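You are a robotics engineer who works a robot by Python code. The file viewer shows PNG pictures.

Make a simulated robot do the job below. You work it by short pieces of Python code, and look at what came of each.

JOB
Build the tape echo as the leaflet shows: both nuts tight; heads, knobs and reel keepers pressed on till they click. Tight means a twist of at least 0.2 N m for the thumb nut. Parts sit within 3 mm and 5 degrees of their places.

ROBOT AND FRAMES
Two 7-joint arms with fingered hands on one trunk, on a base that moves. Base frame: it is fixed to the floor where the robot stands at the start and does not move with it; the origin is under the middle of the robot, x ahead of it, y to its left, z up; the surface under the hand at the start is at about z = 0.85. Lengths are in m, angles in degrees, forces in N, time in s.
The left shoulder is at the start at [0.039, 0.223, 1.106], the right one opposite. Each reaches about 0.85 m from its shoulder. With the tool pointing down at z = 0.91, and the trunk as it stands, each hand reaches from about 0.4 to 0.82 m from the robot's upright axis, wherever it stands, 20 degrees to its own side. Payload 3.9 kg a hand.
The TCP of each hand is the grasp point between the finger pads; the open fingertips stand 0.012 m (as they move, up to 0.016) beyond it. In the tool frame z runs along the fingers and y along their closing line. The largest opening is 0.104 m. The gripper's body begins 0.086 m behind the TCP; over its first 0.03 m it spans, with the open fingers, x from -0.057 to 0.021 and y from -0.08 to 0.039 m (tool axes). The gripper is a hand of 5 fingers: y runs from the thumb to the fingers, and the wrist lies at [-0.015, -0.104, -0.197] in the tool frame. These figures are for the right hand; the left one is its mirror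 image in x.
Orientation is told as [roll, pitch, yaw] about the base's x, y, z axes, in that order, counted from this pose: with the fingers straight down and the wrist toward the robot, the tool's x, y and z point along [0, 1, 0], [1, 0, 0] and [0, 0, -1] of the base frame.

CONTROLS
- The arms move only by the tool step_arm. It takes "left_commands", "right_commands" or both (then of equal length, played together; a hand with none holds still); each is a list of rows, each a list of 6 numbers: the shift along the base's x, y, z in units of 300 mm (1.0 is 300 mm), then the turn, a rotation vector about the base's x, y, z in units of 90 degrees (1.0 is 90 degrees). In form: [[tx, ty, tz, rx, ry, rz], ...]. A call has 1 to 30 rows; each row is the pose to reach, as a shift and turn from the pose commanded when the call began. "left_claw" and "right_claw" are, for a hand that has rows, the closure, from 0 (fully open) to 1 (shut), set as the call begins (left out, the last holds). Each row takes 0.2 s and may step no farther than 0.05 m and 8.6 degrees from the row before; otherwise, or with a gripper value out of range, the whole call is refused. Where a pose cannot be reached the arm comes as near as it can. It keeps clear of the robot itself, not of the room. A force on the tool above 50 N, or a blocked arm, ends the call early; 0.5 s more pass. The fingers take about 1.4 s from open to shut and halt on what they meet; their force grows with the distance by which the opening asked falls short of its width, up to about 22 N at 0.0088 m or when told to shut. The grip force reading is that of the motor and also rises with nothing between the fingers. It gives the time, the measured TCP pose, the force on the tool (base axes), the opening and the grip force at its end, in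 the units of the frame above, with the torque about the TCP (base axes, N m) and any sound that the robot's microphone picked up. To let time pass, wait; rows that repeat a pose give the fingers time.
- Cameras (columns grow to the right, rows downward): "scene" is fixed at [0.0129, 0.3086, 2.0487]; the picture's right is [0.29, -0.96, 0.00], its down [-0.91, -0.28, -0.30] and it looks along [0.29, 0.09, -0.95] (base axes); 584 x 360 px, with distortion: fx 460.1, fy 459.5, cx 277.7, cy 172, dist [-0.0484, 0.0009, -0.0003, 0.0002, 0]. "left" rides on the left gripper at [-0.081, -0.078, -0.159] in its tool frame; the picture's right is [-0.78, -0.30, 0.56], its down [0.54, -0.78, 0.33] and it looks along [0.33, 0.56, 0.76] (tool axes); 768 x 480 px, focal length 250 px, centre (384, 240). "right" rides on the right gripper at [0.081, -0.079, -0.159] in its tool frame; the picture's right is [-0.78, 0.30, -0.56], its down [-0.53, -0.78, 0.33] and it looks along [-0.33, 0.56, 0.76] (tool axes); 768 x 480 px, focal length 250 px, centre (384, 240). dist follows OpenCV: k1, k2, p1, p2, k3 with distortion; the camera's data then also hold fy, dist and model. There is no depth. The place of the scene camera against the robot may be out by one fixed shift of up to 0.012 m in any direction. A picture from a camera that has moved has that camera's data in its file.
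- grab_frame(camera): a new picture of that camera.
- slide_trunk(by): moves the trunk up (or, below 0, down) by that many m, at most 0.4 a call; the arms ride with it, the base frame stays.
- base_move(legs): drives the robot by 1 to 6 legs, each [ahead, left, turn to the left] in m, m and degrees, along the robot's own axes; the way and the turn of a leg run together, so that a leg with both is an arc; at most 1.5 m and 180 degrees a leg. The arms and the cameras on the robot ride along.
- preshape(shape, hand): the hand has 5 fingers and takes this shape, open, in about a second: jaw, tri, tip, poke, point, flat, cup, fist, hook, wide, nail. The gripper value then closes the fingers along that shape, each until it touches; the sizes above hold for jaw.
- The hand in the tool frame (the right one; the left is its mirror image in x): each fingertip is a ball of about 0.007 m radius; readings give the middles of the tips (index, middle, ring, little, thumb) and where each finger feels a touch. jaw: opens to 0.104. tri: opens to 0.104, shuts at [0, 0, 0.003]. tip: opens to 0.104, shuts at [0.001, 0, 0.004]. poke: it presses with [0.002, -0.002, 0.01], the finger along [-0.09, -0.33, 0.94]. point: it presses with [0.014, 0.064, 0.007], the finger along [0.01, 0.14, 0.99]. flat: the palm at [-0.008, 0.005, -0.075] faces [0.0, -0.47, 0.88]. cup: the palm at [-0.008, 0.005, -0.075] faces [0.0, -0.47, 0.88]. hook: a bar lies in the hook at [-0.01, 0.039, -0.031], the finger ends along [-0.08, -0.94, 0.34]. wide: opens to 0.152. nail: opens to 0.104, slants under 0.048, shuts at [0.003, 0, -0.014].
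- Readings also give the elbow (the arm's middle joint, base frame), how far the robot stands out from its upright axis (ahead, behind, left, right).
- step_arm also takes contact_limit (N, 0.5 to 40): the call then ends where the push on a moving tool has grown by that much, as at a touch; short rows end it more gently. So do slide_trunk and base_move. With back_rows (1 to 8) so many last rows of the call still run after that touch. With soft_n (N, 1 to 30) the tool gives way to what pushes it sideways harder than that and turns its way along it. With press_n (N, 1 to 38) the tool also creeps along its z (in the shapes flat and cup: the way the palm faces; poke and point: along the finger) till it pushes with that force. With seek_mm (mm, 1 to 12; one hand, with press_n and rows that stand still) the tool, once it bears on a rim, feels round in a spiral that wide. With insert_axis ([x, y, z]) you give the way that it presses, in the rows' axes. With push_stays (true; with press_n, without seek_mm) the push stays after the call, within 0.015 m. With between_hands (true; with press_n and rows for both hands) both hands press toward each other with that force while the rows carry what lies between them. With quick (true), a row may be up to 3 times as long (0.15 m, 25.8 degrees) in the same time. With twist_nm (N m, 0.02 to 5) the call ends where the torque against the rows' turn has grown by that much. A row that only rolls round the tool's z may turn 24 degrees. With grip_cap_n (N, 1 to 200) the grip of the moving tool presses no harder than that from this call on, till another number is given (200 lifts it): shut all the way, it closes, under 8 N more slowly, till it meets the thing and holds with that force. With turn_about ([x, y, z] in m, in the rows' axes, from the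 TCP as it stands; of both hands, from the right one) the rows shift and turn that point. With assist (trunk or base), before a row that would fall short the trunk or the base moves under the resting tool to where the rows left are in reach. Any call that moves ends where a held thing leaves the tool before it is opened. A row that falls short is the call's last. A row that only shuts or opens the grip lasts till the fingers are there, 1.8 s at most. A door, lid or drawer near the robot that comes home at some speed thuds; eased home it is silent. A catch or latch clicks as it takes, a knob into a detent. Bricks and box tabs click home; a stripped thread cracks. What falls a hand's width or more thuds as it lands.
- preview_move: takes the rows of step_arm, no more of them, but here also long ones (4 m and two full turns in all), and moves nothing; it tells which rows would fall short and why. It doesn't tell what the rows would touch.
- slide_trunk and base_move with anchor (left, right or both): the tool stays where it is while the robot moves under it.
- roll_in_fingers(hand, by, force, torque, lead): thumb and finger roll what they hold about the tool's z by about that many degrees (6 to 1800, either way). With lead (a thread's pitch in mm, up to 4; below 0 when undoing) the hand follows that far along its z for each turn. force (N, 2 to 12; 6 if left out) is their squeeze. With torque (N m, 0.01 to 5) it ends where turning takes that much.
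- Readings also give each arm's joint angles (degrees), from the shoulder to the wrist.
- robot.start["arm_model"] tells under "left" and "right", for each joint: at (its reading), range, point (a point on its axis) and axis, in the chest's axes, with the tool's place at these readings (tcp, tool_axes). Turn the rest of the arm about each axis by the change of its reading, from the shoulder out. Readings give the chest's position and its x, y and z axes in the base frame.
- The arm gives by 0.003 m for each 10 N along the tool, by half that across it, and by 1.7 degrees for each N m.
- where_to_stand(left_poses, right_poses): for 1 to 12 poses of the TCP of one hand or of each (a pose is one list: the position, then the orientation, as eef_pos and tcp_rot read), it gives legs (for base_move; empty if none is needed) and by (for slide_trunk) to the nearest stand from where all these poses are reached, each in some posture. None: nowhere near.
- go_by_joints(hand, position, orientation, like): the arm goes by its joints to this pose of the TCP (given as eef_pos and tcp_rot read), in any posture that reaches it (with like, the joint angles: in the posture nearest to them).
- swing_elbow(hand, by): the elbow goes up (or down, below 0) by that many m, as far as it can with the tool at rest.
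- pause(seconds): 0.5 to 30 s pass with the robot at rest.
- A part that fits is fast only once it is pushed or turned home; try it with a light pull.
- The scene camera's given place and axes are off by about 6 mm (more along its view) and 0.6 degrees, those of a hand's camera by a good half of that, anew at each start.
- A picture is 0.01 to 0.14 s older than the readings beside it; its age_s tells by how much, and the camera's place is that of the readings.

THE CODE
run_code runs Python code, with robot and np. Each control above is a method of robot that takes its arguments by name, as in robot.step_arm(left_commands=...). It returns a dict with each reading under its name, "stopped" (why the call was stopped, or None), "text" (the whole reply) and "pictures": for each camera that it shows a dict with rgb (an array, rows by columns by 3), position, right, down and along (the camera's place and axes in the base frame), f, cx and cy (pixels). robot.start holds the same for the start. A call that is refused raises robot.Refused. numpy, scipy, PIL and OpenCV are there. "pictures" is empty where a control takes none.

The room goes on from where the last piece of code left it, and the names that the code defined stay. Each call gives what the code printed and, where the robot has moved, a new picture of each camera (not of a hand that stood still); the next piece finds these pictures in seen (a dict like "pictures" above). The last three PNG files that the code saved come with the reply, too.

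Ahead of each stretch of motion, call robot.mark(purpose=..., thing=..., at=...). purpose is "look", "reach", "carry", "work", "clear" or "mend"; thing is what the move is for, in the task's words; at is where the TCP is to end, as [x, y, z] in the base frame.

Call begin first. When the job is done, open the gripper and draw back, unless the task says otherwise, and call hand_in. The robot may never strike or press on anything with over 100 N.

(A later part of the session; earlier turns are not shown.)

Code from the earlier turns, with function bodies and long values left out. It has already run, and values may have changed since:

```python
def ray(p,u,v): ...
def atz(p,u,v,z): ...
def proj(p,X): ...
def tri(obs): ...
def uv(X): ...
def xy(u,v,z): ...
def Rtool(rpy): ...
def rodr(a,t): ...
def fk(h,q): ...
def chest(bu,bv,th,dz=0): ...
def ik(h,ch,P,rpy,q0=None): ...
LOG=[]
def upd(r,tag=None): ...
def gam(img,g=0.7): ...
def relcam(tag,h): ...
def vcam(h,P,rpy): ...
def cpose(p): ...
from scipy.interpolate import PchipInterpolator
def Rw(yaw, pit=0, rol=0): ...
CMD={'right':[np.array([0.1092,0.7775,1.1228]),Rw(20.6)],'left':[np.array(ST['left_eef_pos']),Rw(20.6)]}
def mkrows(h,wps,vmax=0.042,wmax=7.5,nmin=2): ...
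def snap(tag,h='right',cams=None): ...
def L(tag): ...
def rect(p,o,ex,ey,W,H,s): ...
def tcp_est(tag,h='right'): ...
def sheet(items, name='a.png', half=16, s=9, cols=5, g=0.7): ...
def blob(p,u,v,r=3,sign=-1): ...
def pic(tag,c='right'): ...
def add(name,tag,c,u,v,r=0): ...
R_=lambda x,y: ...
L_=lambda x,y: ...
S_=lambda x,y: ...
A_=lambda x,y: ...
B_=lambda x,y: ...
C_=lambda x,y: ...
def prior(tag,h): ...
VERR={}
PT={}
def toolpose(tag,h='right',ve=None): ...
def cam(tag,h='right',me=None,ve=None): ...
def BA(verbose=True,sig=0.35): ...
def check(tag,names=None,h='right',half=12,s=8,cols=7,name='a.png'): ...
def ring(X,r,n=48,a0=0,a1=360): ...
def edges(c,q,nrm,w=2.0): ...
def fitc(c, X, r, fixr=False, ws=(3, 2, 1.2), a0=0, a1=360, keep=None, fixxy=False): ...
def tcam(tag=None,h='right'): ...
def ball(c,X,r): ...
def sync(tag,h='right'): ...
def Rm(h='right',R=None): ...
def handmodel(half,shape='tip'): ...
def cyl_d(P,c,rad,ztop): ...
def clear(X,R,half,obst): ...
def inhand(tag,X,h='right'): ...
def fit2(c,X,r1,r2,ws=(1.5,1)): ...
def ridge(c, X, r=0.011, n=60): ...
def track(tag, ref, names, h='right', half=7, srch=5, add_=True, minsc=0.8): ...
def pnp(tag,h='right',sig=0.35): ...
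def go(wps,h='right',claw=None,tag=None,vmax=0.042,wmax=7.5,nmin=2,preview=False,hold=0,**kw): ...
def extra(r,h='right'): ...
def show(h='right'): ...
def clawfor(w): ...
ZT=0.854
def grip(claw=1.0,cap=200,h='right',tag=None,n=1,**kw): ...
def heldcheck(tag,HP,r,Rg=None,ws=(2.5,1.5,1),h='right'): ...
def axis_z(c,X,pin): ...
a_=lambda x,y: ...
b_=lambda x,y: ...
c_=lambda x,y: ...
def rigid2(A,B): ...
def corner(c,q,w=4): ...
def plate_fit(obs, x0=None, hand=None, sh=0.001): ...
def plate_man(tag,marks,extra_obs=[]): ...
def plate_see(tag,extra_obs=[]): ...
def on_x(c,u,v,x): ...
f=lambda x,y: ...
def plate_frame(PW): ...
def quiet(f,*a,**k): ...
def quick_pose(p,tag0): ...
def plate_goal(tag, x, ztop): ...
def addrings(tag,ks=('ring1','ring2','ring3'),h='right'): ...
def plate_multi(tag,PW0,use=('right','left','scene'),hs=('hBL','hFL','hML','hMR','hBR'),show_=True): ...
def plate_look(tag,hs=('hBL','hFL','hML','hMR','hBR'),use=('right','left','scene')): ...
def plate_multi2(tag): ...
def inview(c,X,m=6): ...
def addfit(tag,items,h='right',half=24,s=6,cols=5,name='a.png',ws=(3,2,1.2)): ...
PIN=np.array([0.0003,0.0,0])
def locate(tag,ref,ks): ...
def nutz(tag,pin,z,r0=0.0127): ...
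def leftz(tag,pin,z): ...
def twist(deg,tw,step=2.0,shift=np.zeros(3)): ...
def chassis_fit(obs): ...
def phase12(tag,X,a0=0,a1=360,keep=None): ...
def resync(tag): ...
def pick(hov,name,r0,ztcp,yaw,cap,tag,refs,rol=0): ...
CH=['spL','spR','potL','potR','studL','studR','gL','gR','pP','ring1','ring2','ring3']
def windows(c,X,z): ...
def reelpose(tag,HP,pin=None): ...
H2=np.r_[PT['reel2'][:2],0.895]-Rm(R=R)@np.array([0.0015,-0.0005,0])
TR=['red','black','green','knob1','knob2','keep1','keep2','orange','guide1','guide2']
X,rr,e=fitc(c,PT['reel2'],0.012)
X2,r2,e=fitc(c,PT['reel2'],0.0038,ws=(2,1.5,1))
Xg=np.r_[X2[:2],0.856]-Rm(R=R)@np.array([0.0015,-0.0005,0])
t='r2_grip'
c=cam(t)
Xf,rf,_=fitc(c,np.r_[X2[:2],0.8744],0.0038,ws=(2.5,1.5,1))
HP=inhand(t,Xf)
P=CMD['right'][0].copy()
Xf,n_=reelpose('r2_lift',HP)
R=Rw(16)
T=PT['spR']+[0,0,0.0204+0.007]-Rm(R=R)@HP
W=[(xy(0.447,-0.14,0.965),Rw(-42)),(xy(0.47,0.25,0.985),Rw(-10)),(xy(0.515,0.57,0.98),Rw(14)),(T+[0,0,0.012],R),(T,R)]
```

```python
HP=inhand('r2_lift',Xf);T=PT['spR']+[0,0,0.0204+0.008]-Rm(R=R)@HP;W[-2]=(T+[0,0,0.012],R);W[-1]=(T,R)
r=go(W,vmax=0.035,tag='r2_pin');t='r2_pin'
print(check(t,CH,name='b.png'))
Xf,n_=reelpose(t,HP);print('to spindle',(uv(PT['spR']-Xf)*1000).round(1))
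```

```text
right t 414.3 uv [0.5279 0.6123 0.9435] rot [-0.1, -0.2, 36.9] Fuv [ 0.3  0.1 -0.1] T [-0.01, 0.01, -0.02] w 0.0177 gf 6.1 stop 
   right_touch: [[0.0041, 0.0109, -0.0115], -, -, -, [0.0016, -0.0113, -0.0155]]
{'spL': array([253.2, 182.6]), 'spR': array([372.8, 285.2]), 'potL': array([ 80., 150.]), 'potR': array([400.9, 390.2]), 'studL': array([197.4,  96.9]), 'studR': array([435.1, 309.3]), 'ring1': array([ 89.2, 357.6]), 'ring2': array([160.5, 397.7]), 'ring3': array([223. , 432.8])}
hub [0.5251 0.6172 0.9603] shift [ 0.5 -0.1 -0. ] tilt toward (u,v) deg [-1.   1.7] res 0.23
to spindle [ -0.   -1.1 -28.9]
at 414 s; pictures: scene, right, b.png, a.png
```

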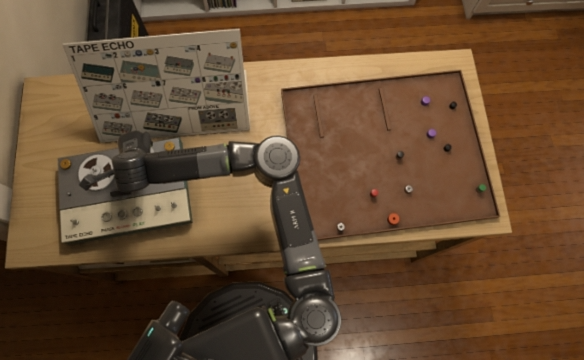

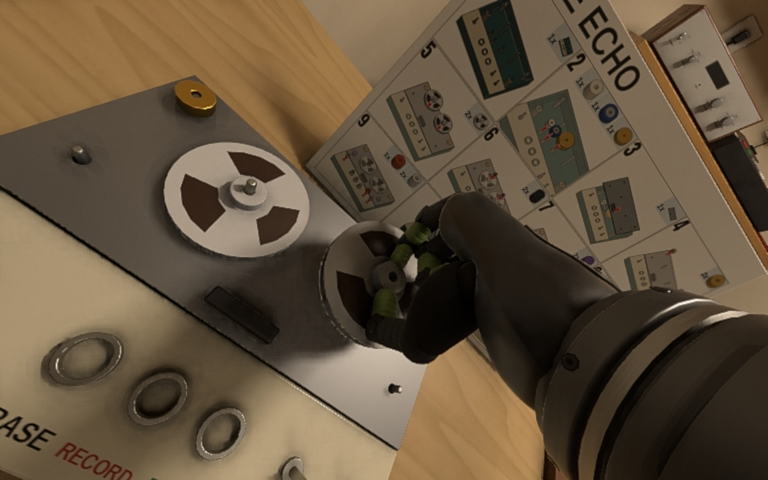

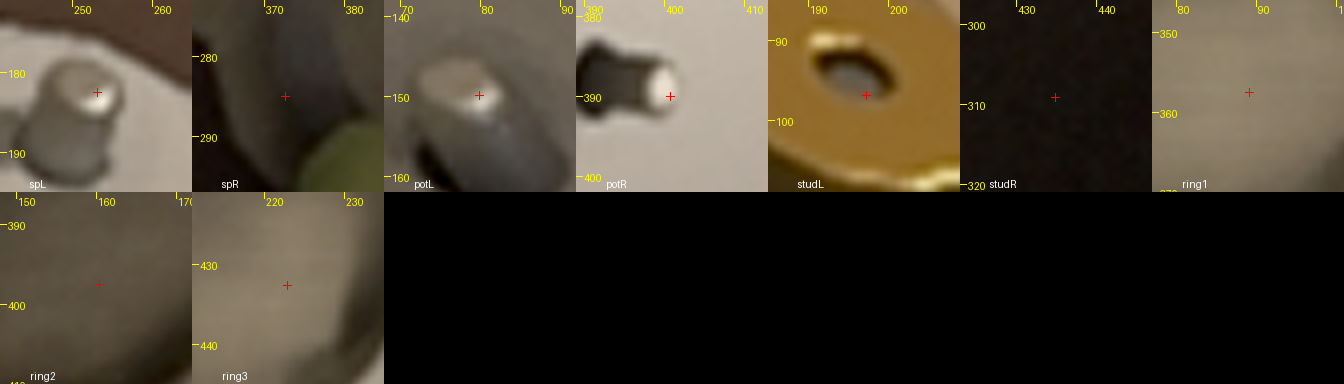

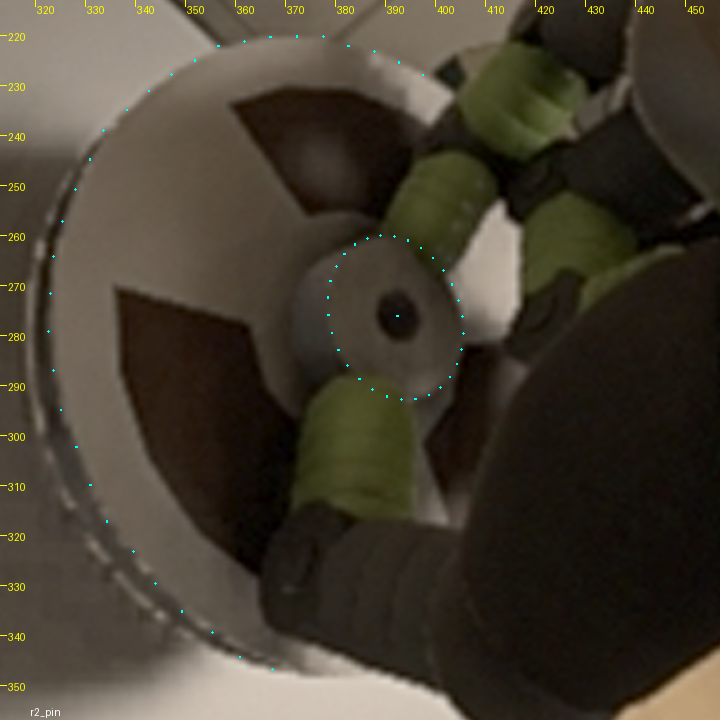

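```python
add('spL',t,'right',251.5,181.6);add('potL',t,'right',77.2,148.9);add('potR',t,'right',400.0,389.2)
addrings(t);pnp(t)
Xf,n_=reelpose(t,HP);print('to spindle',(uv(PT['spR']-Xf)*1000).round(1))
check(t,CH,name='b.png');
```

```text
pnp [ 0.1 -1.  -0. ] [-0.03 -0.   -0.13] {'potL': [0.3, 0.1], 'spL': [0.3, 0.1], 'ring1': [-0.2, -0.1], 'ring2': [-0.2, 0.0], 'ring3': [-0.1, -0.1], 'potR': [0.2, 0.1]}
hub [0.5252 0.6161 0.9603] shift [ 0.5 -0.1 -0. ] tilt toward (u,v) deg [-1.   1.7] res 0.22
to spindle [ -0.1  -0.1 -28.9]
at 414 s; pictures: a.png, b.png
```

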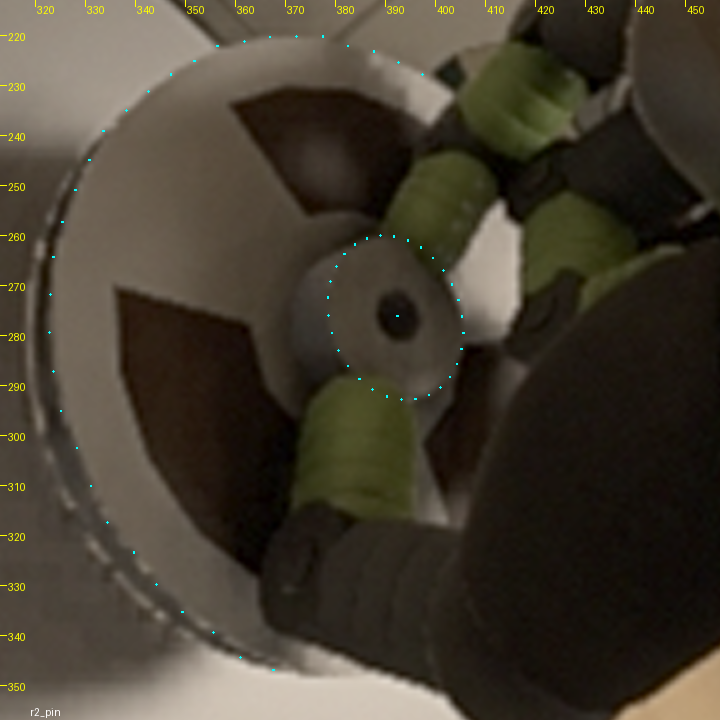

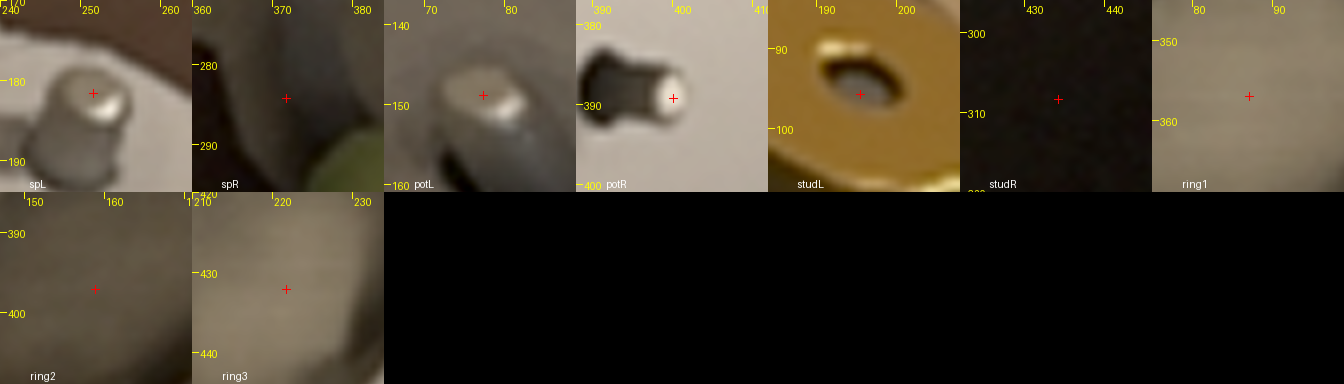

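```python
HP=inhand(t,Xf);sync(t);P=CMD['right'][0].copy()
robot.mark(purpose='carry',thing='second reel onto the right spindle',at=(P-[0,0,0.042]).tolist())
r=go([(P-[0,0,0.012],None),(P-[0,0,0.042],None)],vmax=0.005,contact_limit=3,tag='r2_in')
KS=['spL','potL','potR','ring1','ring2','ring3']
locate('r2_in','r2_pin',KS)
Xf,n_=reelpose('r2_in',HP);print('to spindle',(uv(PT['spR']-Xf)*1000).round(1))
```

```text
sync [ 0.4 -0.4  0.5] rot err [ 0.09 -0.15 -0.25]
!! off by [-1.3 -0.4  2.4]
right t 417.2 uv [0.5265 0.6113 0.9041] rot [-0.1, -0.2, 36.8] Fuv [ 0.5 -0.5  0. ] T [0.03, -0.01, -0.05] w 0.0177 gf 6.4 stop stopped in row 11 (right hand): the force on the tool changed by as much as was asked; the
   right_touch: [[0.0045, 0.0113, -0.0104], -, -, -, [0.0027, -0.0124, -0.0141]]
{'spL': ([-1.0, 0.0], 0.65), 'potL': ([-0.5, -0.25], 0.98), 'potR': ([0.0, -0.75], 0.99), 'ring1': ([2.25, 1.0], 0.93), 'ring2': ([-1.5, -1.5], 0.89), 'ring3': ([2.25, -4.0], 0.87)}
pnp [-0.7 -0.4  0.2] [-0.09  0.03 -0.22] {'potL': [0.5, 0.2], 'ring1': [-0.9, -1.8], 'ring2': [2.7, 0.3], 'ring3': [-1.2, 2.2], 'potR': [0.1, -0.7]}
hub [0.5242 0.6164 0.9208] shift [ 0.5  0.3 -0. ] tilt toward (u,v) deg [0.3 1.6] res 0.21
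to spindle [ 0.9 -0.3 10.7]
at 417 s; pictures: scene, right, a.png
```

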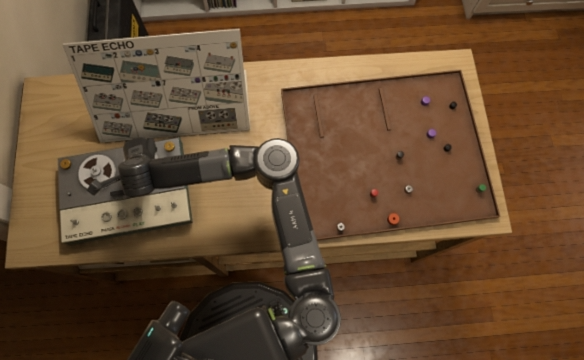

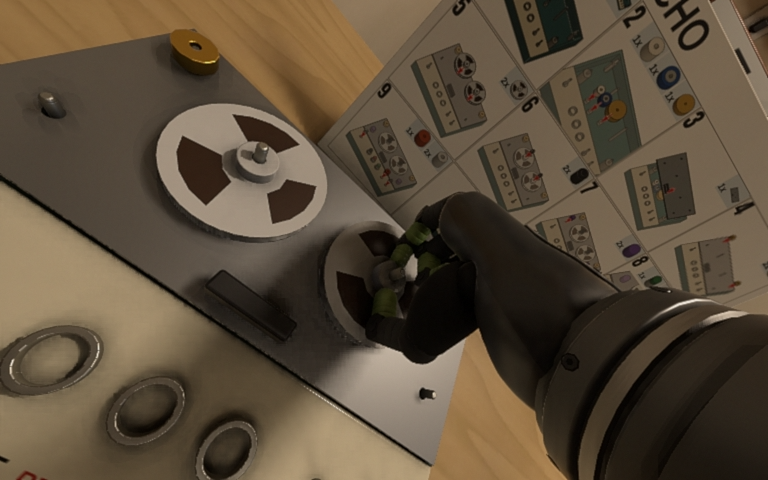

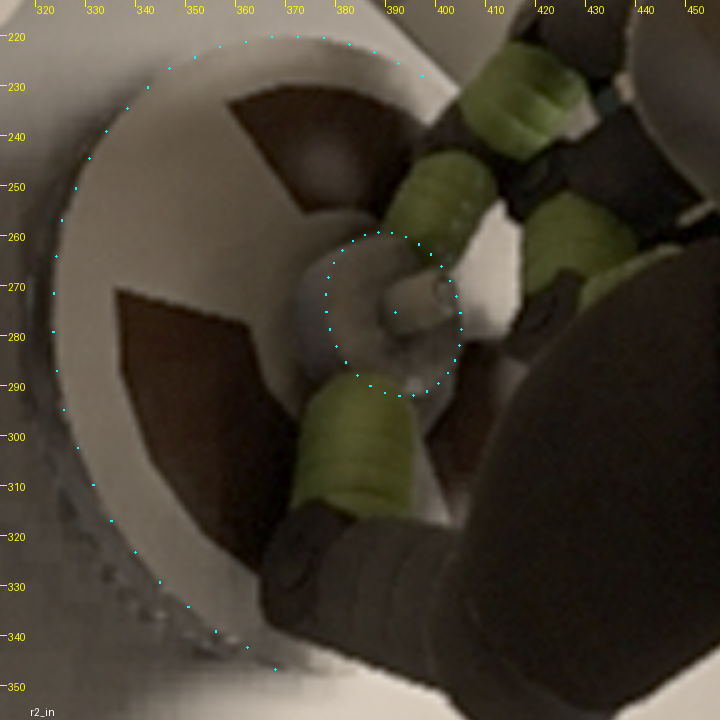

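```python
sync('r2_in');P=CMD['right'][0].copy()
robot.mark(purpose='clear',thing='right reel',at=(P+[0,0,0.055]).tolist())
r=go([(P+[0,0,0.002],None),(P+[0,0,0.055],None)],claw=clawfor(0.034),vmax=0.014,tag='r2_up')
t='r2_up';locate(t,'r2_pin',KS)
c=cam(t);it=[]
for s_ in('spL','spR'):
    X,rr,e=fitc(c,np.r_[PT[s_][:2],0.9195],0.012);print(s_,uv(X-PT[s_])*1000,rr*2000,windows(c,X,0.9097))
    it.append(('r',c,*proj(c,X),[proj(c,ring(np.r_[PT[s_][:2],0.9195],0.012,30)),proj(c,ring(np.r_[PT[s_][:2],0.9097],0.048,60)),proj(c,PT[s_])]))
sheet(it,'a.png',half=80,s=4)
it=[]
for tg in('r2_hov','r2_grip','r2_lift'):
    c=cam(tg)
    for k,r0 in(('keep1',0.007),('keep2',0.007),('knob1',0.0105),('knob2',0.0105)):
        X,rr,e=fitc(c,PT[k],r0,ws=(2,1.5,1));print(tg,k,(uv(X-PT[k])*1000).round(1),round(rr*2000,1))
        it.append((k,c,*proj(c,X-[0,0,0.007]),[proj(c,ring(X,rr,30)),proj(c,ring(np.r_[X[:2],ZT],rr,30))]))
sheet(it,'b.png',half=24,s=7,cols=4,g=0.5)
```

```text
sync [0.1 0.  0.1] rot err [-0.03 -0.11 -0.4 ]
right t 418.8 uv [0.5265 0.6111 0.9606] rot [-0.1, -0.2, 36.8] Fuv [-0.2 -0.2 -0.5] T [-0.02, 0.0, 0.0] w 0.032 gf 0.0 stop 
{'spL': ([-0.75, -0.25], 0.93), 'potL': ([-1.5, 0.25], 0.98), 'potR': ([-0.5, 0.0], 0.99), 'ring1': ([-1.0, 0.25], 0.95), 'ring2': ([-1.25, 0.5], 0.97), 'ring3': ([-0.5, 0.25], 0.98)}
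pnp [ 0.3 -0.4  0.1] [-0.01  0.   -0.08] {'potL': [0.3, -0.1], 'spL': [0.1, 0.3], 'ring1': [-0.3, 0.1], 'ring2': [0.2, -0.2], 'ring3': [-0.3, -0.1], 'potR': [0.3, 0.1]}
spL [ -0.0346   0.2601 -11.9907] 24.867948406995524 34.4
spR [ -0.1824   0.2572 -11.9241] 24.074777124392316 44.0
r2_hov keep1 [ 0.3 -0.4  0. ] 17.5
r2_hov keep2 [ 0.5 -0.6  0. ] 17.4
r2_hov knob1 [ 0.5 -0.4  0. ] 21.3
r2_hov knob2 [ 0.5 -0.4  0. ] 21.0
r2_grip keep1 [-0.9  1.4  0. ] 17.3
r2_grip keep2 [0.3 1.1 0. ] 17.3
r2_grip knob1 [-0.6  0.9  0. ] 21.3
r2_grip knob2 [0.1 0.9 0. ] 20.9
r2_lift keep1 [-0.1  1.6  0. ] 17.5
r2_lift keep2 [0.6 1.3 0. ] 17.4
r2_lift knob1 [0.1 1.4 0. ] 21.1
r2_lift knob2 [0.5 1.3 0. ] 20.8
at 419 s; pictures: scene, right, a.png, b.png
```

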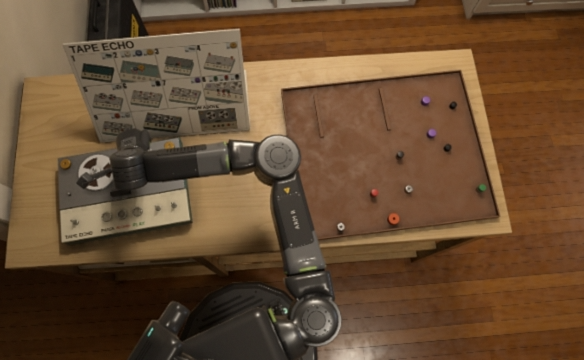

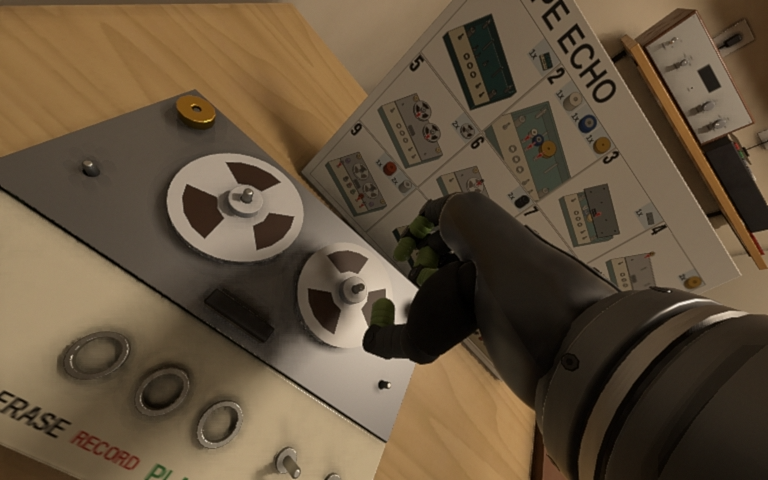

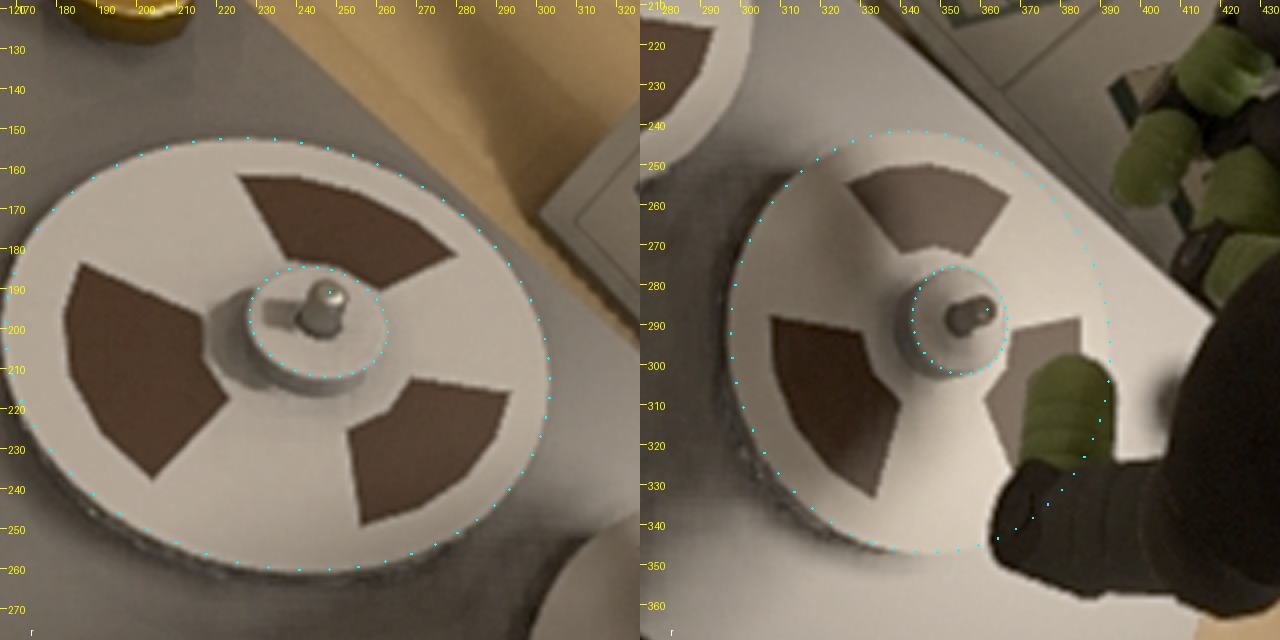

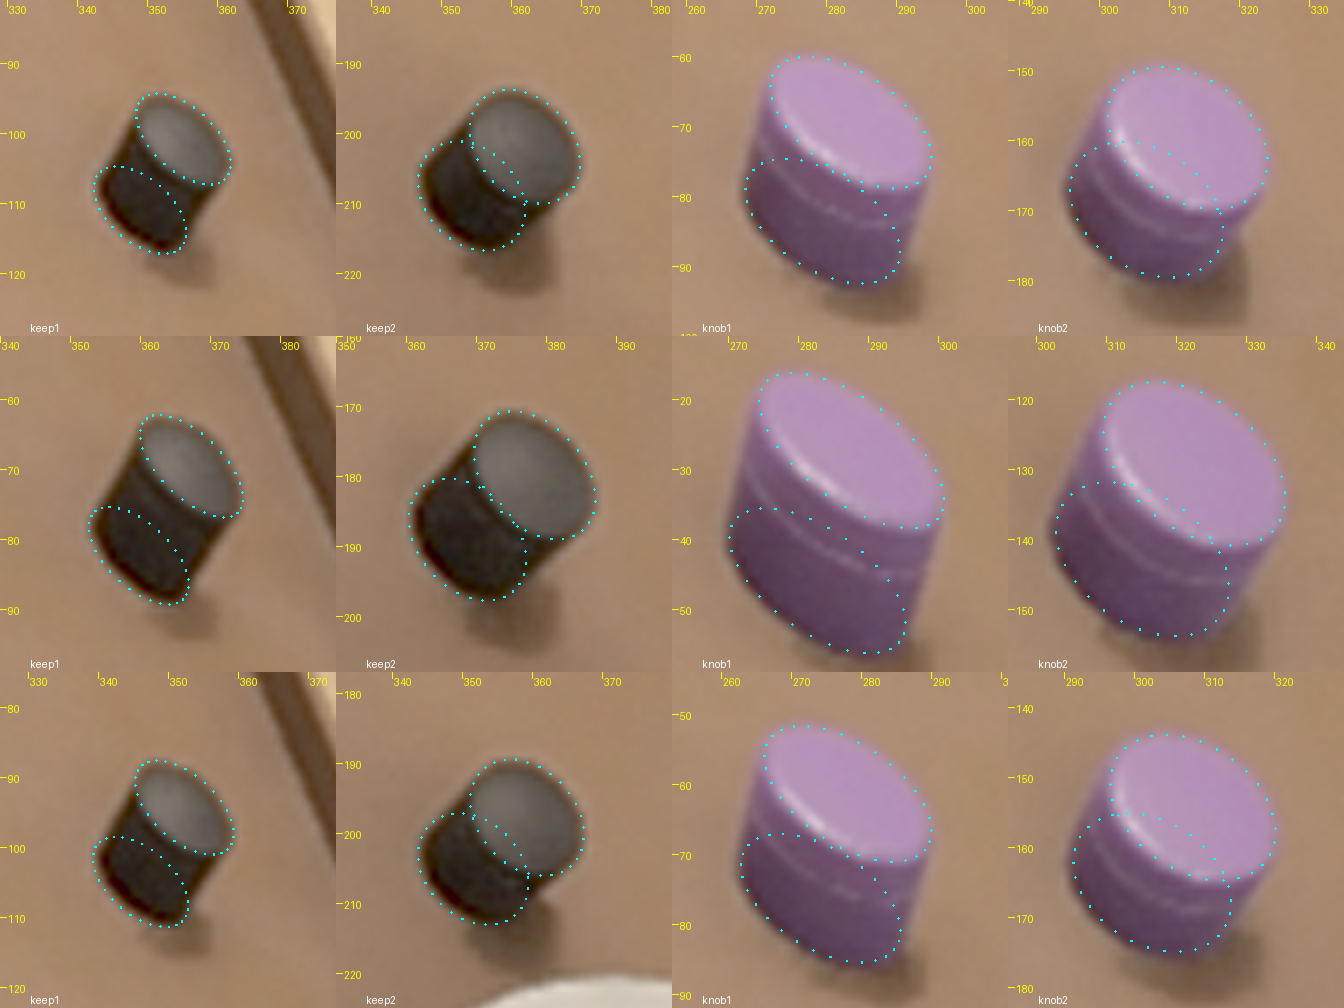

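```python
resync('r2_up')
R=Rw(-45);H=np.r_[PT['keep2'][:2],0.895]-Rm(R=R)@PIN
robot.mark(purpose='reach',thing='first reel keeper',at=H.tolist())
r=robot.preshape(shape='tip',hand='right');upd(r)
W=[(xy(0.515,0.55,0.985),Rw(12)),(xy(0.50,0.20,0.985),Rw(-15)),(xy(0.525,-0.17,0.945),Rw(-43)),(H,R)]
go(W,preview=True)
r=go(W,claw=clawfor(0.038),tag='k2_hov');t='k2_hov'
addfit(t,[('keep1',0.0087),('keep2',0.0087),('knob1',0.0106),('knob2',0.0105),('black',0.009)],ws=(3,2,1),half=26,s=5,cols=5)
```

```text
sync [ 0.2 -0.6  0.8] rot err [ 0.07 -0.15 -0.28]
23 every row is in reach
right t 424.8 uv [ 0.5253 -0.2147  0.8949] rot [-0.2, -0.1, -23.6] Fuv [ 0.9 -0.5  0.6] T [0.01, -0.04, 0.03] w 0.0372 gf 0.1 stop 
keep1 [0.  0.3 0. ] 17.4  | keep2 [0.5 0.1 0. ] 17.5  | knob1 [0.2 0.2 0. ] 20.9  | knob2 [0.1 0.3 0. ] 20.5  | black [-0.2  0.9  0. ] 16.6  |
at 425 s; pictures: scene, right, left, a.png
```

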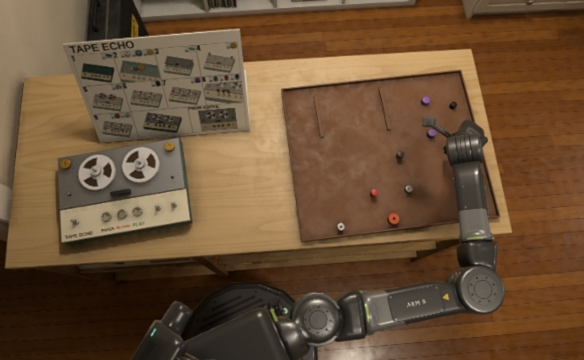

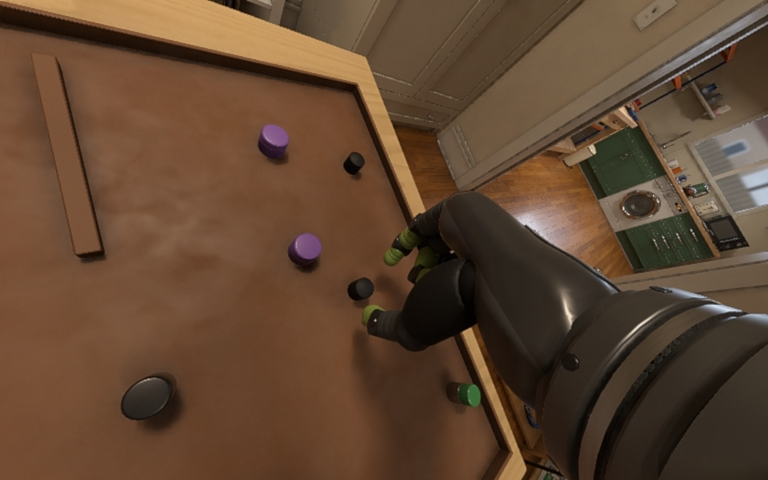

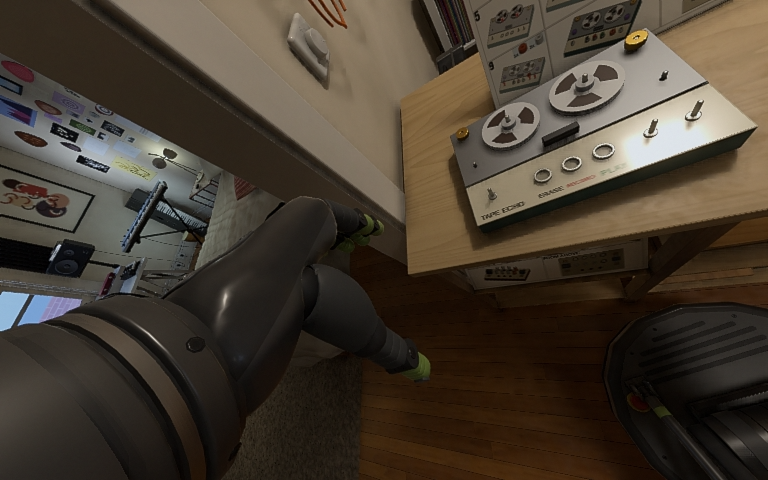

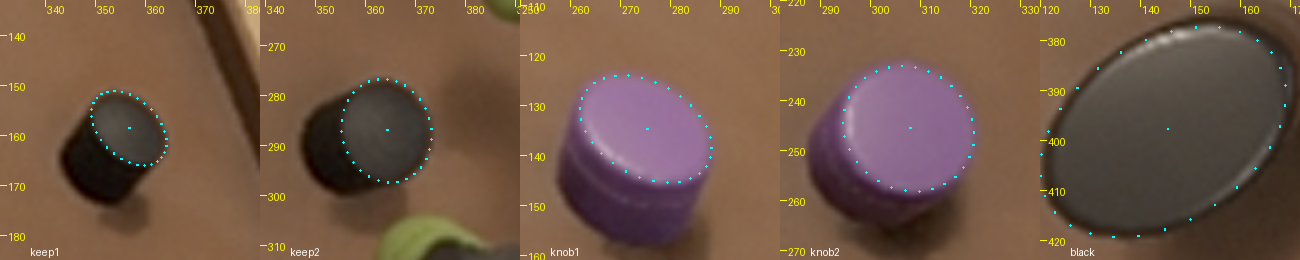

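```python
def pick2(hov,name,r0,ztcp,yaw,cap,tag,refs,thing):
    c=cam(hov);X,rr,_=fitc(c,PT[name],r0);resync(hov);R=Rw(yaw)
    Xg=np.r_[X[:2],ztcp]-Rm(R=R)@PIN
    robot.mark(purpose='reach',thing=thing,at=Xg.tolist())
    go([(Xg+[0,0,0.012],R),(Xg,R)],vmax=0.010,contact_limit=4,tag=tag+'_dn')
    c=cam(tag+'_dn');Xd,rd,_=fitc(c,np.r_[X[:2],PT[name][2]],r0);hp=inhand(tag+'_dn',Xd);print('before pinch, in hand',(hp*1000).round(1),'d',round(rd*2000,1))
    if abs(hp[0]-PIN[0])>0.0022 or abs(hp[1])>0.004: print('OFF CENTRE');return None
    return pinch(name,Xd,r0,cap,tag,refs)
def pinch(name,X,r0,cap,tag,refs):
    grip(1.0,cap,n=4,tag=tag)
    if refs: addfit(tag,refs,ws=(3,2,1),half=26,s=4,cols=7);pnp(tag)
    c=cam(tag);Xf,rf,_=fitc(c,np.r_[X[:2],PT[name][2]],r0);HP=inhand(tag,Xf);print('part',uv(Xf),'d',round(rf*2000,1),'in hand',(HP*1000).round(1))
    sheet([('n',c,380,283,[proj(c,ring(Xf,rf,40)),proj(c,Xf),proj(c,ring(np.r_[Xf[:2],ZT],rf,40))])],'b.png',half=35,s=8,g=0.5)
    return HP
pnp(t)
HP=pick2(t,'keep2',0.0087,0.8690,-45,15,'k2_grip',[('keep1',0.0087),('knob1',0.0106),('knob2',0.0105)],'first reel keeper')
```

```text
pnp [ 0.1 -0.7 -0.6] [-0.01 -0.02  0.01] {'black': [0.2, -0.2], 'knob1': [-0.3, -0.2], 'knob2': [-0.1, 0.1], 'keep1': [0.0, -0.2], 'keep2': [0.1, 0.8]}
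sync [-1.5 -4.6 -0.9] rot err [-0.12  0.02  0.38]
!! off by [1.1 6.3 1.4]
right t 427.2 uv [ 0.5291 -0.2054  0.8704] rot [-0.1, 0.0, -24.3] Fuv [ 0.1  0.3 -0.1] T [-0.05, -0.04, 0.01] w 0.0372 gf 0.1 stop 
before pinch, in hand [-4.6  3.1 -0.8] d 17.5
OFF CENTRE
at 427 s; pictures: scene, right
```

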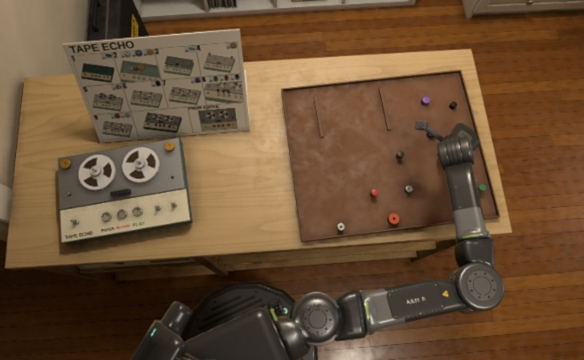

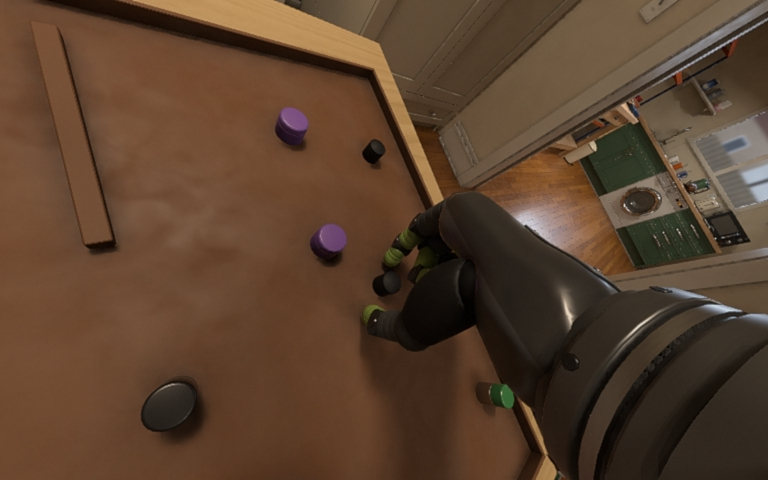

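```python
t='k2_grip_dn';addfit(t,[('keep1',0.0087),('knob1',0.0106),('knob2',0.0105),('keep2',0.0087)],ws=(3,2,1),half=26,s=4,cols=7);pnp(t)
c=cam(t);X,rr,_=fitc(c,PT['keep2'],0.0087);sync(t)
Xg=np.r_[X[:2],0.8690]-Rm()@PIN;P=CMD['right'][0].copy();print(uv(Xg-P)*1000)
go([(P+(Xg-P)*0.9,None)],vmax=0.003,contact_limit=4,tag='k2_dn2')
c=cam('k2_dn2');Xd,rd,_=fitc(c,X,0.0087);hp=inhand('k2_dn2',Xd);print('before pinch, in hand',(hp*1000).round(1))
if abs(hp[0]-PIN[0])<0.002: HP=pinch('keep2',Xd,0.0087,15,'k2_grip',[('keep1',0.0087),('knob1',0.0106),('knob2',0.0105)])
```

```text
keep1 [0.4 0.3 0. ] 17.3  | knob1 [0.9 0.1 0. ] 20.9  | knob2 [0.7 0.3 0. ] 20.8  | keep2 [0.7 0.1 0. ] 17.5  | 
pnp [-0.7 -0.2 -0. ] [-0.01 -0.    0.01] {'knob1': [-0.0, 0.2], 'knob2': [0.1, 0.0], 'keep1': [-0.0, -0.3], 'keep2': [-0.1, 0.1]}
sync [-0.3 -0.6 -1.2] rot err [ 0.    0.06 -0.27]
[-1.2922 -5.6027 -0.1785]
right t 428.3 uv [ 0.5272 -0.2097  0.8703] rot [-0.1, 0.0, -24.2] Fuv [-1.5  0.3  0.1] T [-0.01, -0.01, -0.02] w 0.0372 gf 0.1 stop 
before pinch, in hand [-0.3  0.5 -0.6]
right t 430.8 uv [ 0.527  -0.2099  0.8701] rot [-0.1, 0.0, -24.2] Fuv [-0.5 -0.4 -0.3] T [0.01, -0.01, 0.03] w 0.014 gf 15.2 stop 
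   right_mean force: [-0.03, 0.13, 0.04]
   right_touch: [[0.0017, 0.0089, 0.0026], -, -, -, [0.0005, -0.0084, 0.0026]]
  tips [0.0035, 0.0129, 0.0035] [0.0, -0.0127, 0.0015]
keep1 [-0.4  0.7  0. ] 17.4  | knob1 [-0.1  0.8  0. ] 21.1  | knob2 [-0.4  0.7  0. ] 20.8  | 
pnp [ 0.3 -0.7 -0. ] [-0.    0.   -0.01] {'knob1': [0.1, 0.2], 'knob2': [-0.0, -0.1], 'keep1': [-0.1, -0.1]}
part [ 0.5282 -0.2118  0.8701] d 17.2 in hand [ 0.2  0.9 -0.8]
at 431 s; pictures: scene, right, a.png, b.png
```

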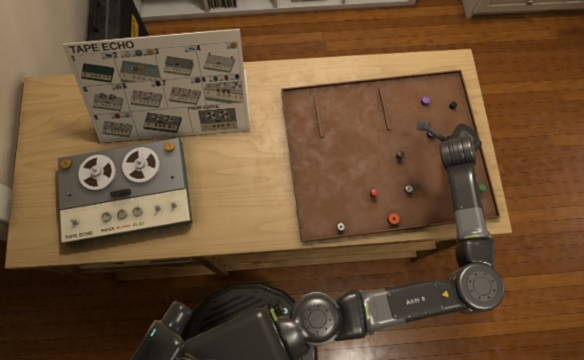

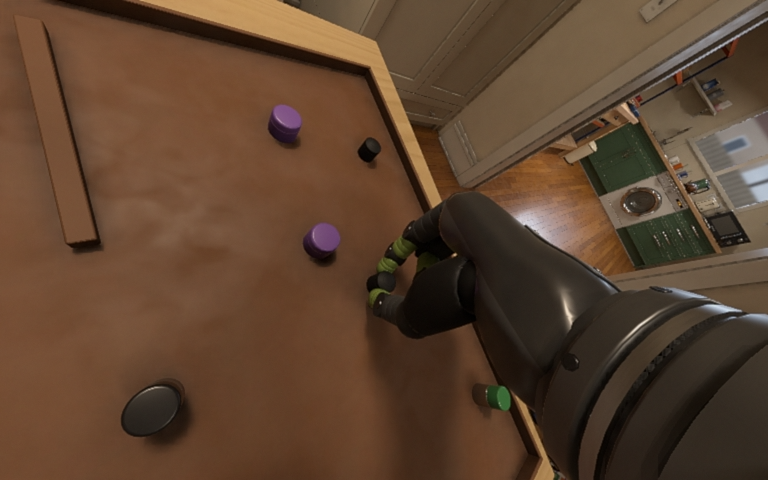

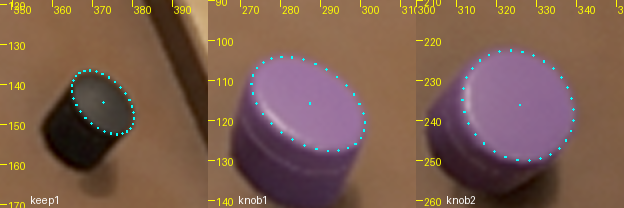

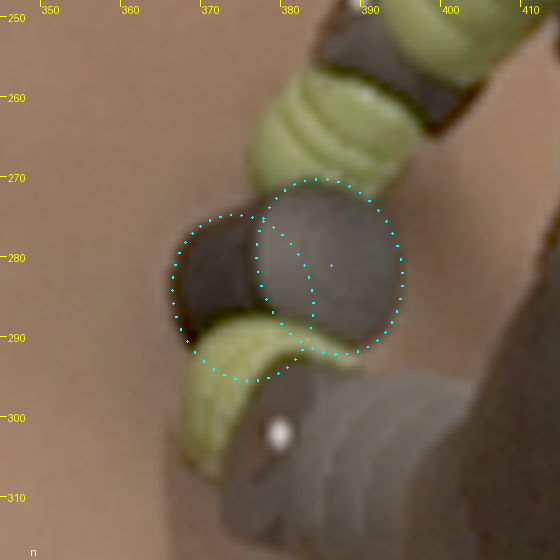

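```python
def soft(tag,g=0.5):
    P,R=toolpose(tag);d=P-CMD['right'][0];CMD['right'][0]=CMD['right'][0]+g*d;print('soft sync',(uv(d)*1000).round(1))
soft('k2_grip');P=CMD['right'][0].copy();HK=0.016
R=Rw(40);T=PT['spL']+[0,0,HK+0.007]-Rm(R=R)@HP
robot.mark(purpose='carry',thing='first reel keeper to the left spindle',at=T.tolist())
W=[(P+[0,0,0.008],None),(P+[0,0,0.04],None),(xy(0.52,-0.13,0.965),Rw(-40)),(xy(0.50,0.28,0.995),Rw(0)),(xy(0.51,0.69,0.99),Rw(37)),(T+[0,0,0.014],R),(T+[0,0,0.003],R),(T,R)]
go(W,preview=True,vmax=0.046)
```

```text
soft sync [-0.3 -0.2  0.3]
25 every row is in reach
at 431 s; pictures: scene
```

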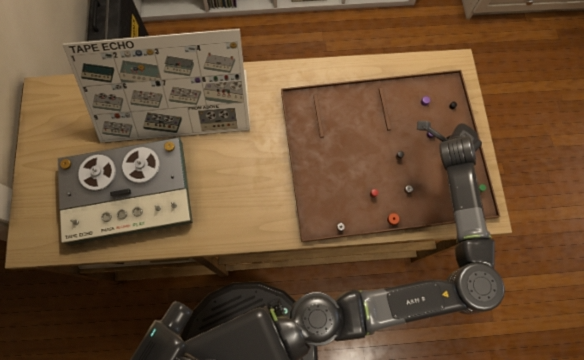

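```python
def mkrows(h,wps,vmax=0.042,wmax=7.5,nmin=2):
    P0_,R0_=CMD[h];Ps=[P0_]+[np.array(w[0],float) for w in wps];Rs=[R0_]
    for w in wps: Rs.append(w[1] if w[1] is not None else Rs[-1])
    rv=np.array([(r*R0_.inv()).as_rotvec() for r in Rs]);Ps=np.array(Ps)
    seg=[max(np.linalg.norm(Ps[i+1]-Ps[i])/vmax,np.degrees(np.linalg.norm(rv[i+1]-rv[i]))/wmax,1e-3) for i in range(len(Ps)-1)]
    s=np.r_[0,np.cumsum(seg)];f=PchipInterpolator(s,np.c_[Ps,rv])
    ss=np.linspace(0,s[-1],800);Q=f(ss);d=np.diff(Q,axis=0)
    L=np.r_[0,np.cumsum(np.maximum(np.linalg.norm(d[:,:3],axis=1)/vmax,np.degrees(np.linalg.norm(d[:,3:],axis=1))/wmax)+1e-9)]
    if vmax>=0.03 and L[-1]>4:
        a=[0.2,0.5,0.8];b=[0.75,0.5,0.28,0.12,0.04];m=min(30-len(a)-len(b),max(1,int(np.ceil(L[-1]-sum(a)-sum(b)))))
        w=np.r_[a,np.ones(m),b]
    else:
        n=min(30,max(nmin,int(np.ceil(L[-1]))+2));w=np.ones(n)
        if n>=5: w[0]=w[-1]=0.3;w[1]=w[-2]=0.7
        elif n>=3: w[0]=w[-1]=0.5
    tt=np.cumsum(w)/w.sum()*L[-1];Q=f(np.interp(tt,L,ss))
    rows=np.c_[(Q[:,:3]-P0_)/0.3,Q[:,3:]/(np.pi/2)]
    return rows.tolist(),Ps[-1],Rs[-1]
rows,_,_=mkrows('right',W,0.044);print(len(rows),(np.linalg.norm(np.diff(np.r_[[[0]*3],np.array(rows)[:,:3]],axis=0),axis=1)*300).round(0))
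r=go(W,vmax=0.044,tag='k2_pin');t='k2_pin'
print(check(t,CH,name='b.png'))
Xf,e=heldcheck(t,HP,0.0086);print('to spindle',(uv(PT['spL']-Xf)*1000).round(1))
c=cam(t);sheet([('n',c,378,285,[proj(c,ring(Xf,0.0086,40)),proj(c,ring(Xf-[0,0,HK],0.0086,40)),proj(c,ring(np.r_[PT['spL'][:2],0.9195],0.012,40)),proj(c,PT['spL'])])],'a.png',half=45,s=8,g=0.5)
```

```text
29 [ 9. 21. 33. 42. 42. 43. 43. 43. 43. 43. 43. 43. 43. 43. 43. 43. 43. 43. 43. 43. 43. 43. 43. 43. 32. 21. 12.  5.  2.]
right t 437.9 uv [0.5128 0.7292 0.9545] rot [0.1, 0.2, 60.6] Fuv [-0.4 -1.   0.4] T [0.01, 0.02, 0.0] w 0.0143 gf 14.7 stop 
   right_touch: [[0.0028, 0.0092, 0.0035], -, -, -, [0.0022, -0.0071, 0.0019]]
{'spL': array([370.8, 285.3]), 'spR': array([437.2, 407.9]), 'potL': array([270.8, 233.5]), 'studL': array([348.5, 202.8]), 'studR': array([483.1, 448.5]), 'gL': array([154.9, 285. ]), 'ring1': array([217.5, 403. ]), 'ring2': array([246.7, 460.2])}
held: shift [2.1 0.  0. ] d 17.7
to spindle [  1.   -0.3 -22.6]
at 438 s; pictures: scene, right, left, b.png, a.png
```

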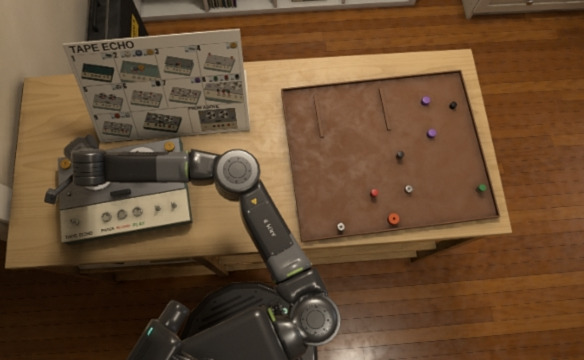

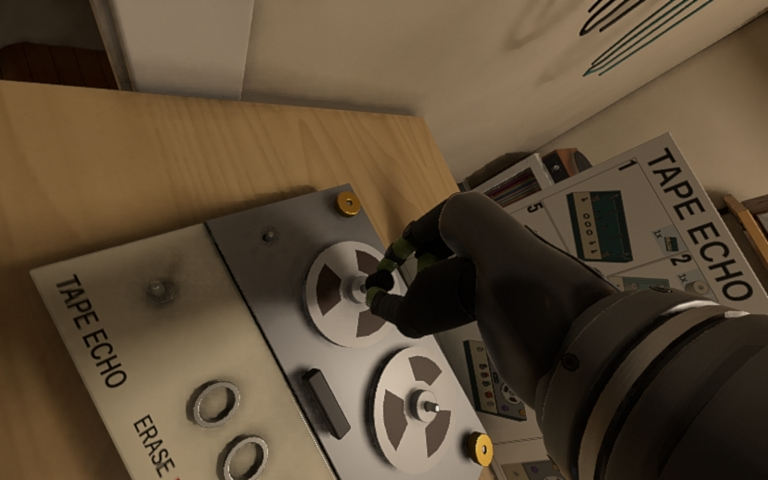

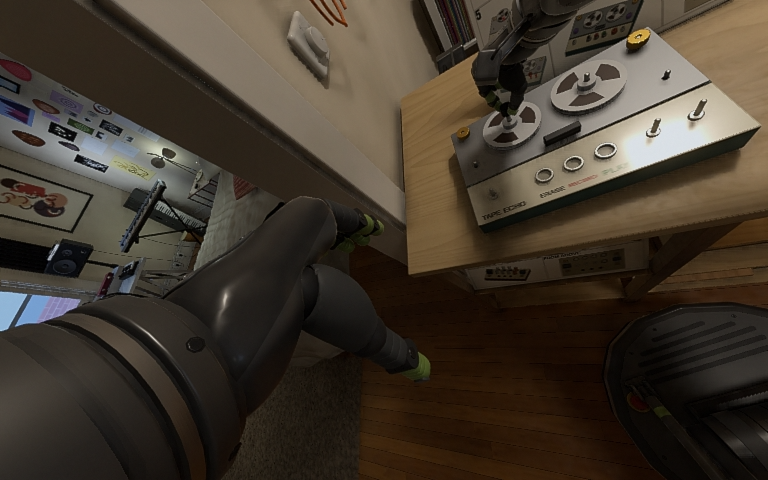

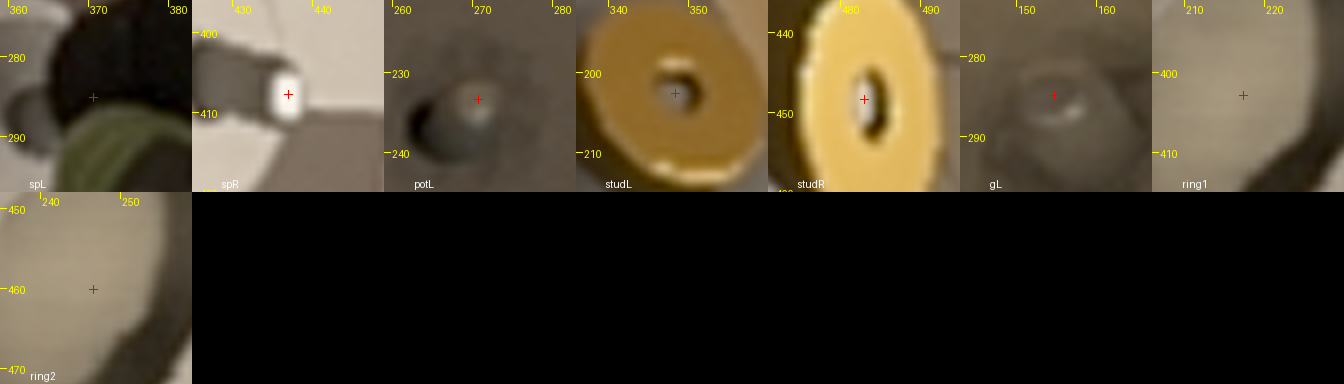

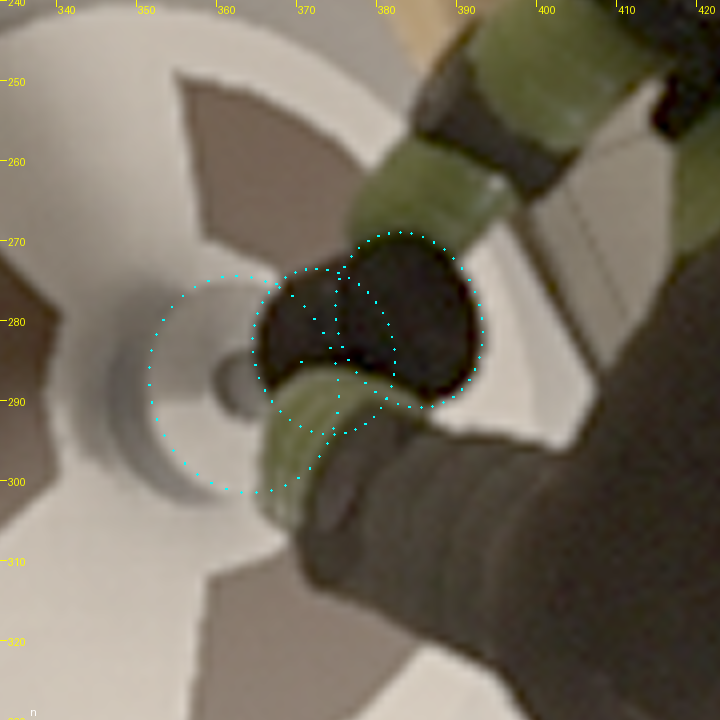

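```python
add('spR',t,'right',437.0,408.1);add('potL',t,'right',270.5,233.8);add('studL',t,'right',348.7,202.9);add('gL',t,'right',154.7,285.5)
addrings(t,('ring1',));pnp(t)
Xf,e=heldcheck(t,HP,0.0086);d=PT['spL']-Xf;print('to spindle',(uv(d)*1000).round(1));HP=inhand(t,Xf)
Pm=toolpose(t)[0];print('measured - cmd',(uv(Pm-CMD['right'][0])*1000).round(1),'verr',uv(VERR[(t,'right')][:3])*1000)
for k in (t,'k2_grip'):
    s=[l for l in LOG if l[0]==k][-1][1];print(s['right_fingertips'][0],s['right_fingertips'][4])
```

```text
pnp [0.1 0.2 0.1] [-0.01 -0.   -0.02] {'studL': [-0.3, 0.1], 'potL': [0.2, -0.0], 'spR': [0.1, 0.1], 'gL': [-0.0, -0.0], 'ring1': [-0.0, -0.1]}
held: shift [2.1 0.  0. ] d 17.7
to spindle [  0.9  -0.5 -22.6]
measured - cmd [ 0.4 -1.1 -0.4] verr [0.1451 0.2026 0.0571]
[0.0035, 0.0129, 0.0035] [0.0034, -0.0131, 0.0016]
[0.0035, 0.0129, 0.0035] [0.0, -0.0127, 0.0015]
at 438 s; pictures: none, as the robot has not moved
```

```python
soft(t);Xh=np.r_[PT['spL'][:2],0.9355];T=Xh-toolpose(t)[1]@HP;P=CMD['right'][0].copy()
robot.mark(purpose='carry',thing='first reel keeper onto the left spindle',at=T.tolist())
r=go([(np.r_[T[:2],P[2]-0.003],None),(T,None)],vmax=0.003,contact_limit=3,tag='k2_in');t='k2_in'
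KS=['spR','potL','studL','gL','ring1']
def post(t,ref,KS,name,r,H,pinr=None):
    locate(t,ref,KS);Xf,e=heldcheck(t,HP,r);print('top',uv(Xf),'to post',(uv(PT[name]-Xf)*1000).round(1))
    c=cam(t);ov=[proj(c,ring(Xf,r,40)),proj(c,ring(Xf-[0,0,H],r,40)),proj(c,PT[name])]
    if pinr: ov.append(proj(c,ring(np.r_[PT[name][:2],pinr[1]],pinr[0],40)))
    sheet([('n',c,378,285,ov)],'a.png',half=45,s=8,g=0.5);return Xf
Xf=post(t,'k2_pin',KS,'spL',0.0086,HK,(0.012,0.9195))
```

```text
soft sync [ 0.4 -1.1 -0.4]
right t 440.0 uv [0.5146 0.7288 0.9362] rot [0.1, 0.1, 60.7] Fuv [0.6 1.  1.4] T [0.03, -0.01, 0.04] w 0.0144 gf 15.5 stop 
   right_touch: [[0.0029, 0.0086, 0.0029], -, -, -, [0.0045, -0.0081, 0.0022]]
{'spR': ([0.5, -0.5], 0.99), 'potL': ([0.25, -0.75], 0.95), 'studL': ([0.0, -1.0], 0.95), 'gL': ([0.0, -0.75], 0.91), 'ring1': ([0.5, -0.5], 0.98)}
pnp [-0.2 -0.3 -0.5] [-0.02 -0.   -0.05] {'studL': [-0.1, 0.4], 'potL': [0.2, 0.0], 'spR': [0.1, 0.0], 'gL': [0.0, -0.0], 'ring1': [-0.2, -0.2]}
held: shift [ 0.1  0.1 -0. ] d 17.8
top [0.5139 0.7312 0.9356] to post [-0.9  0.4 -4.1]
at 440 s; pictures: scene, right, a.png
```

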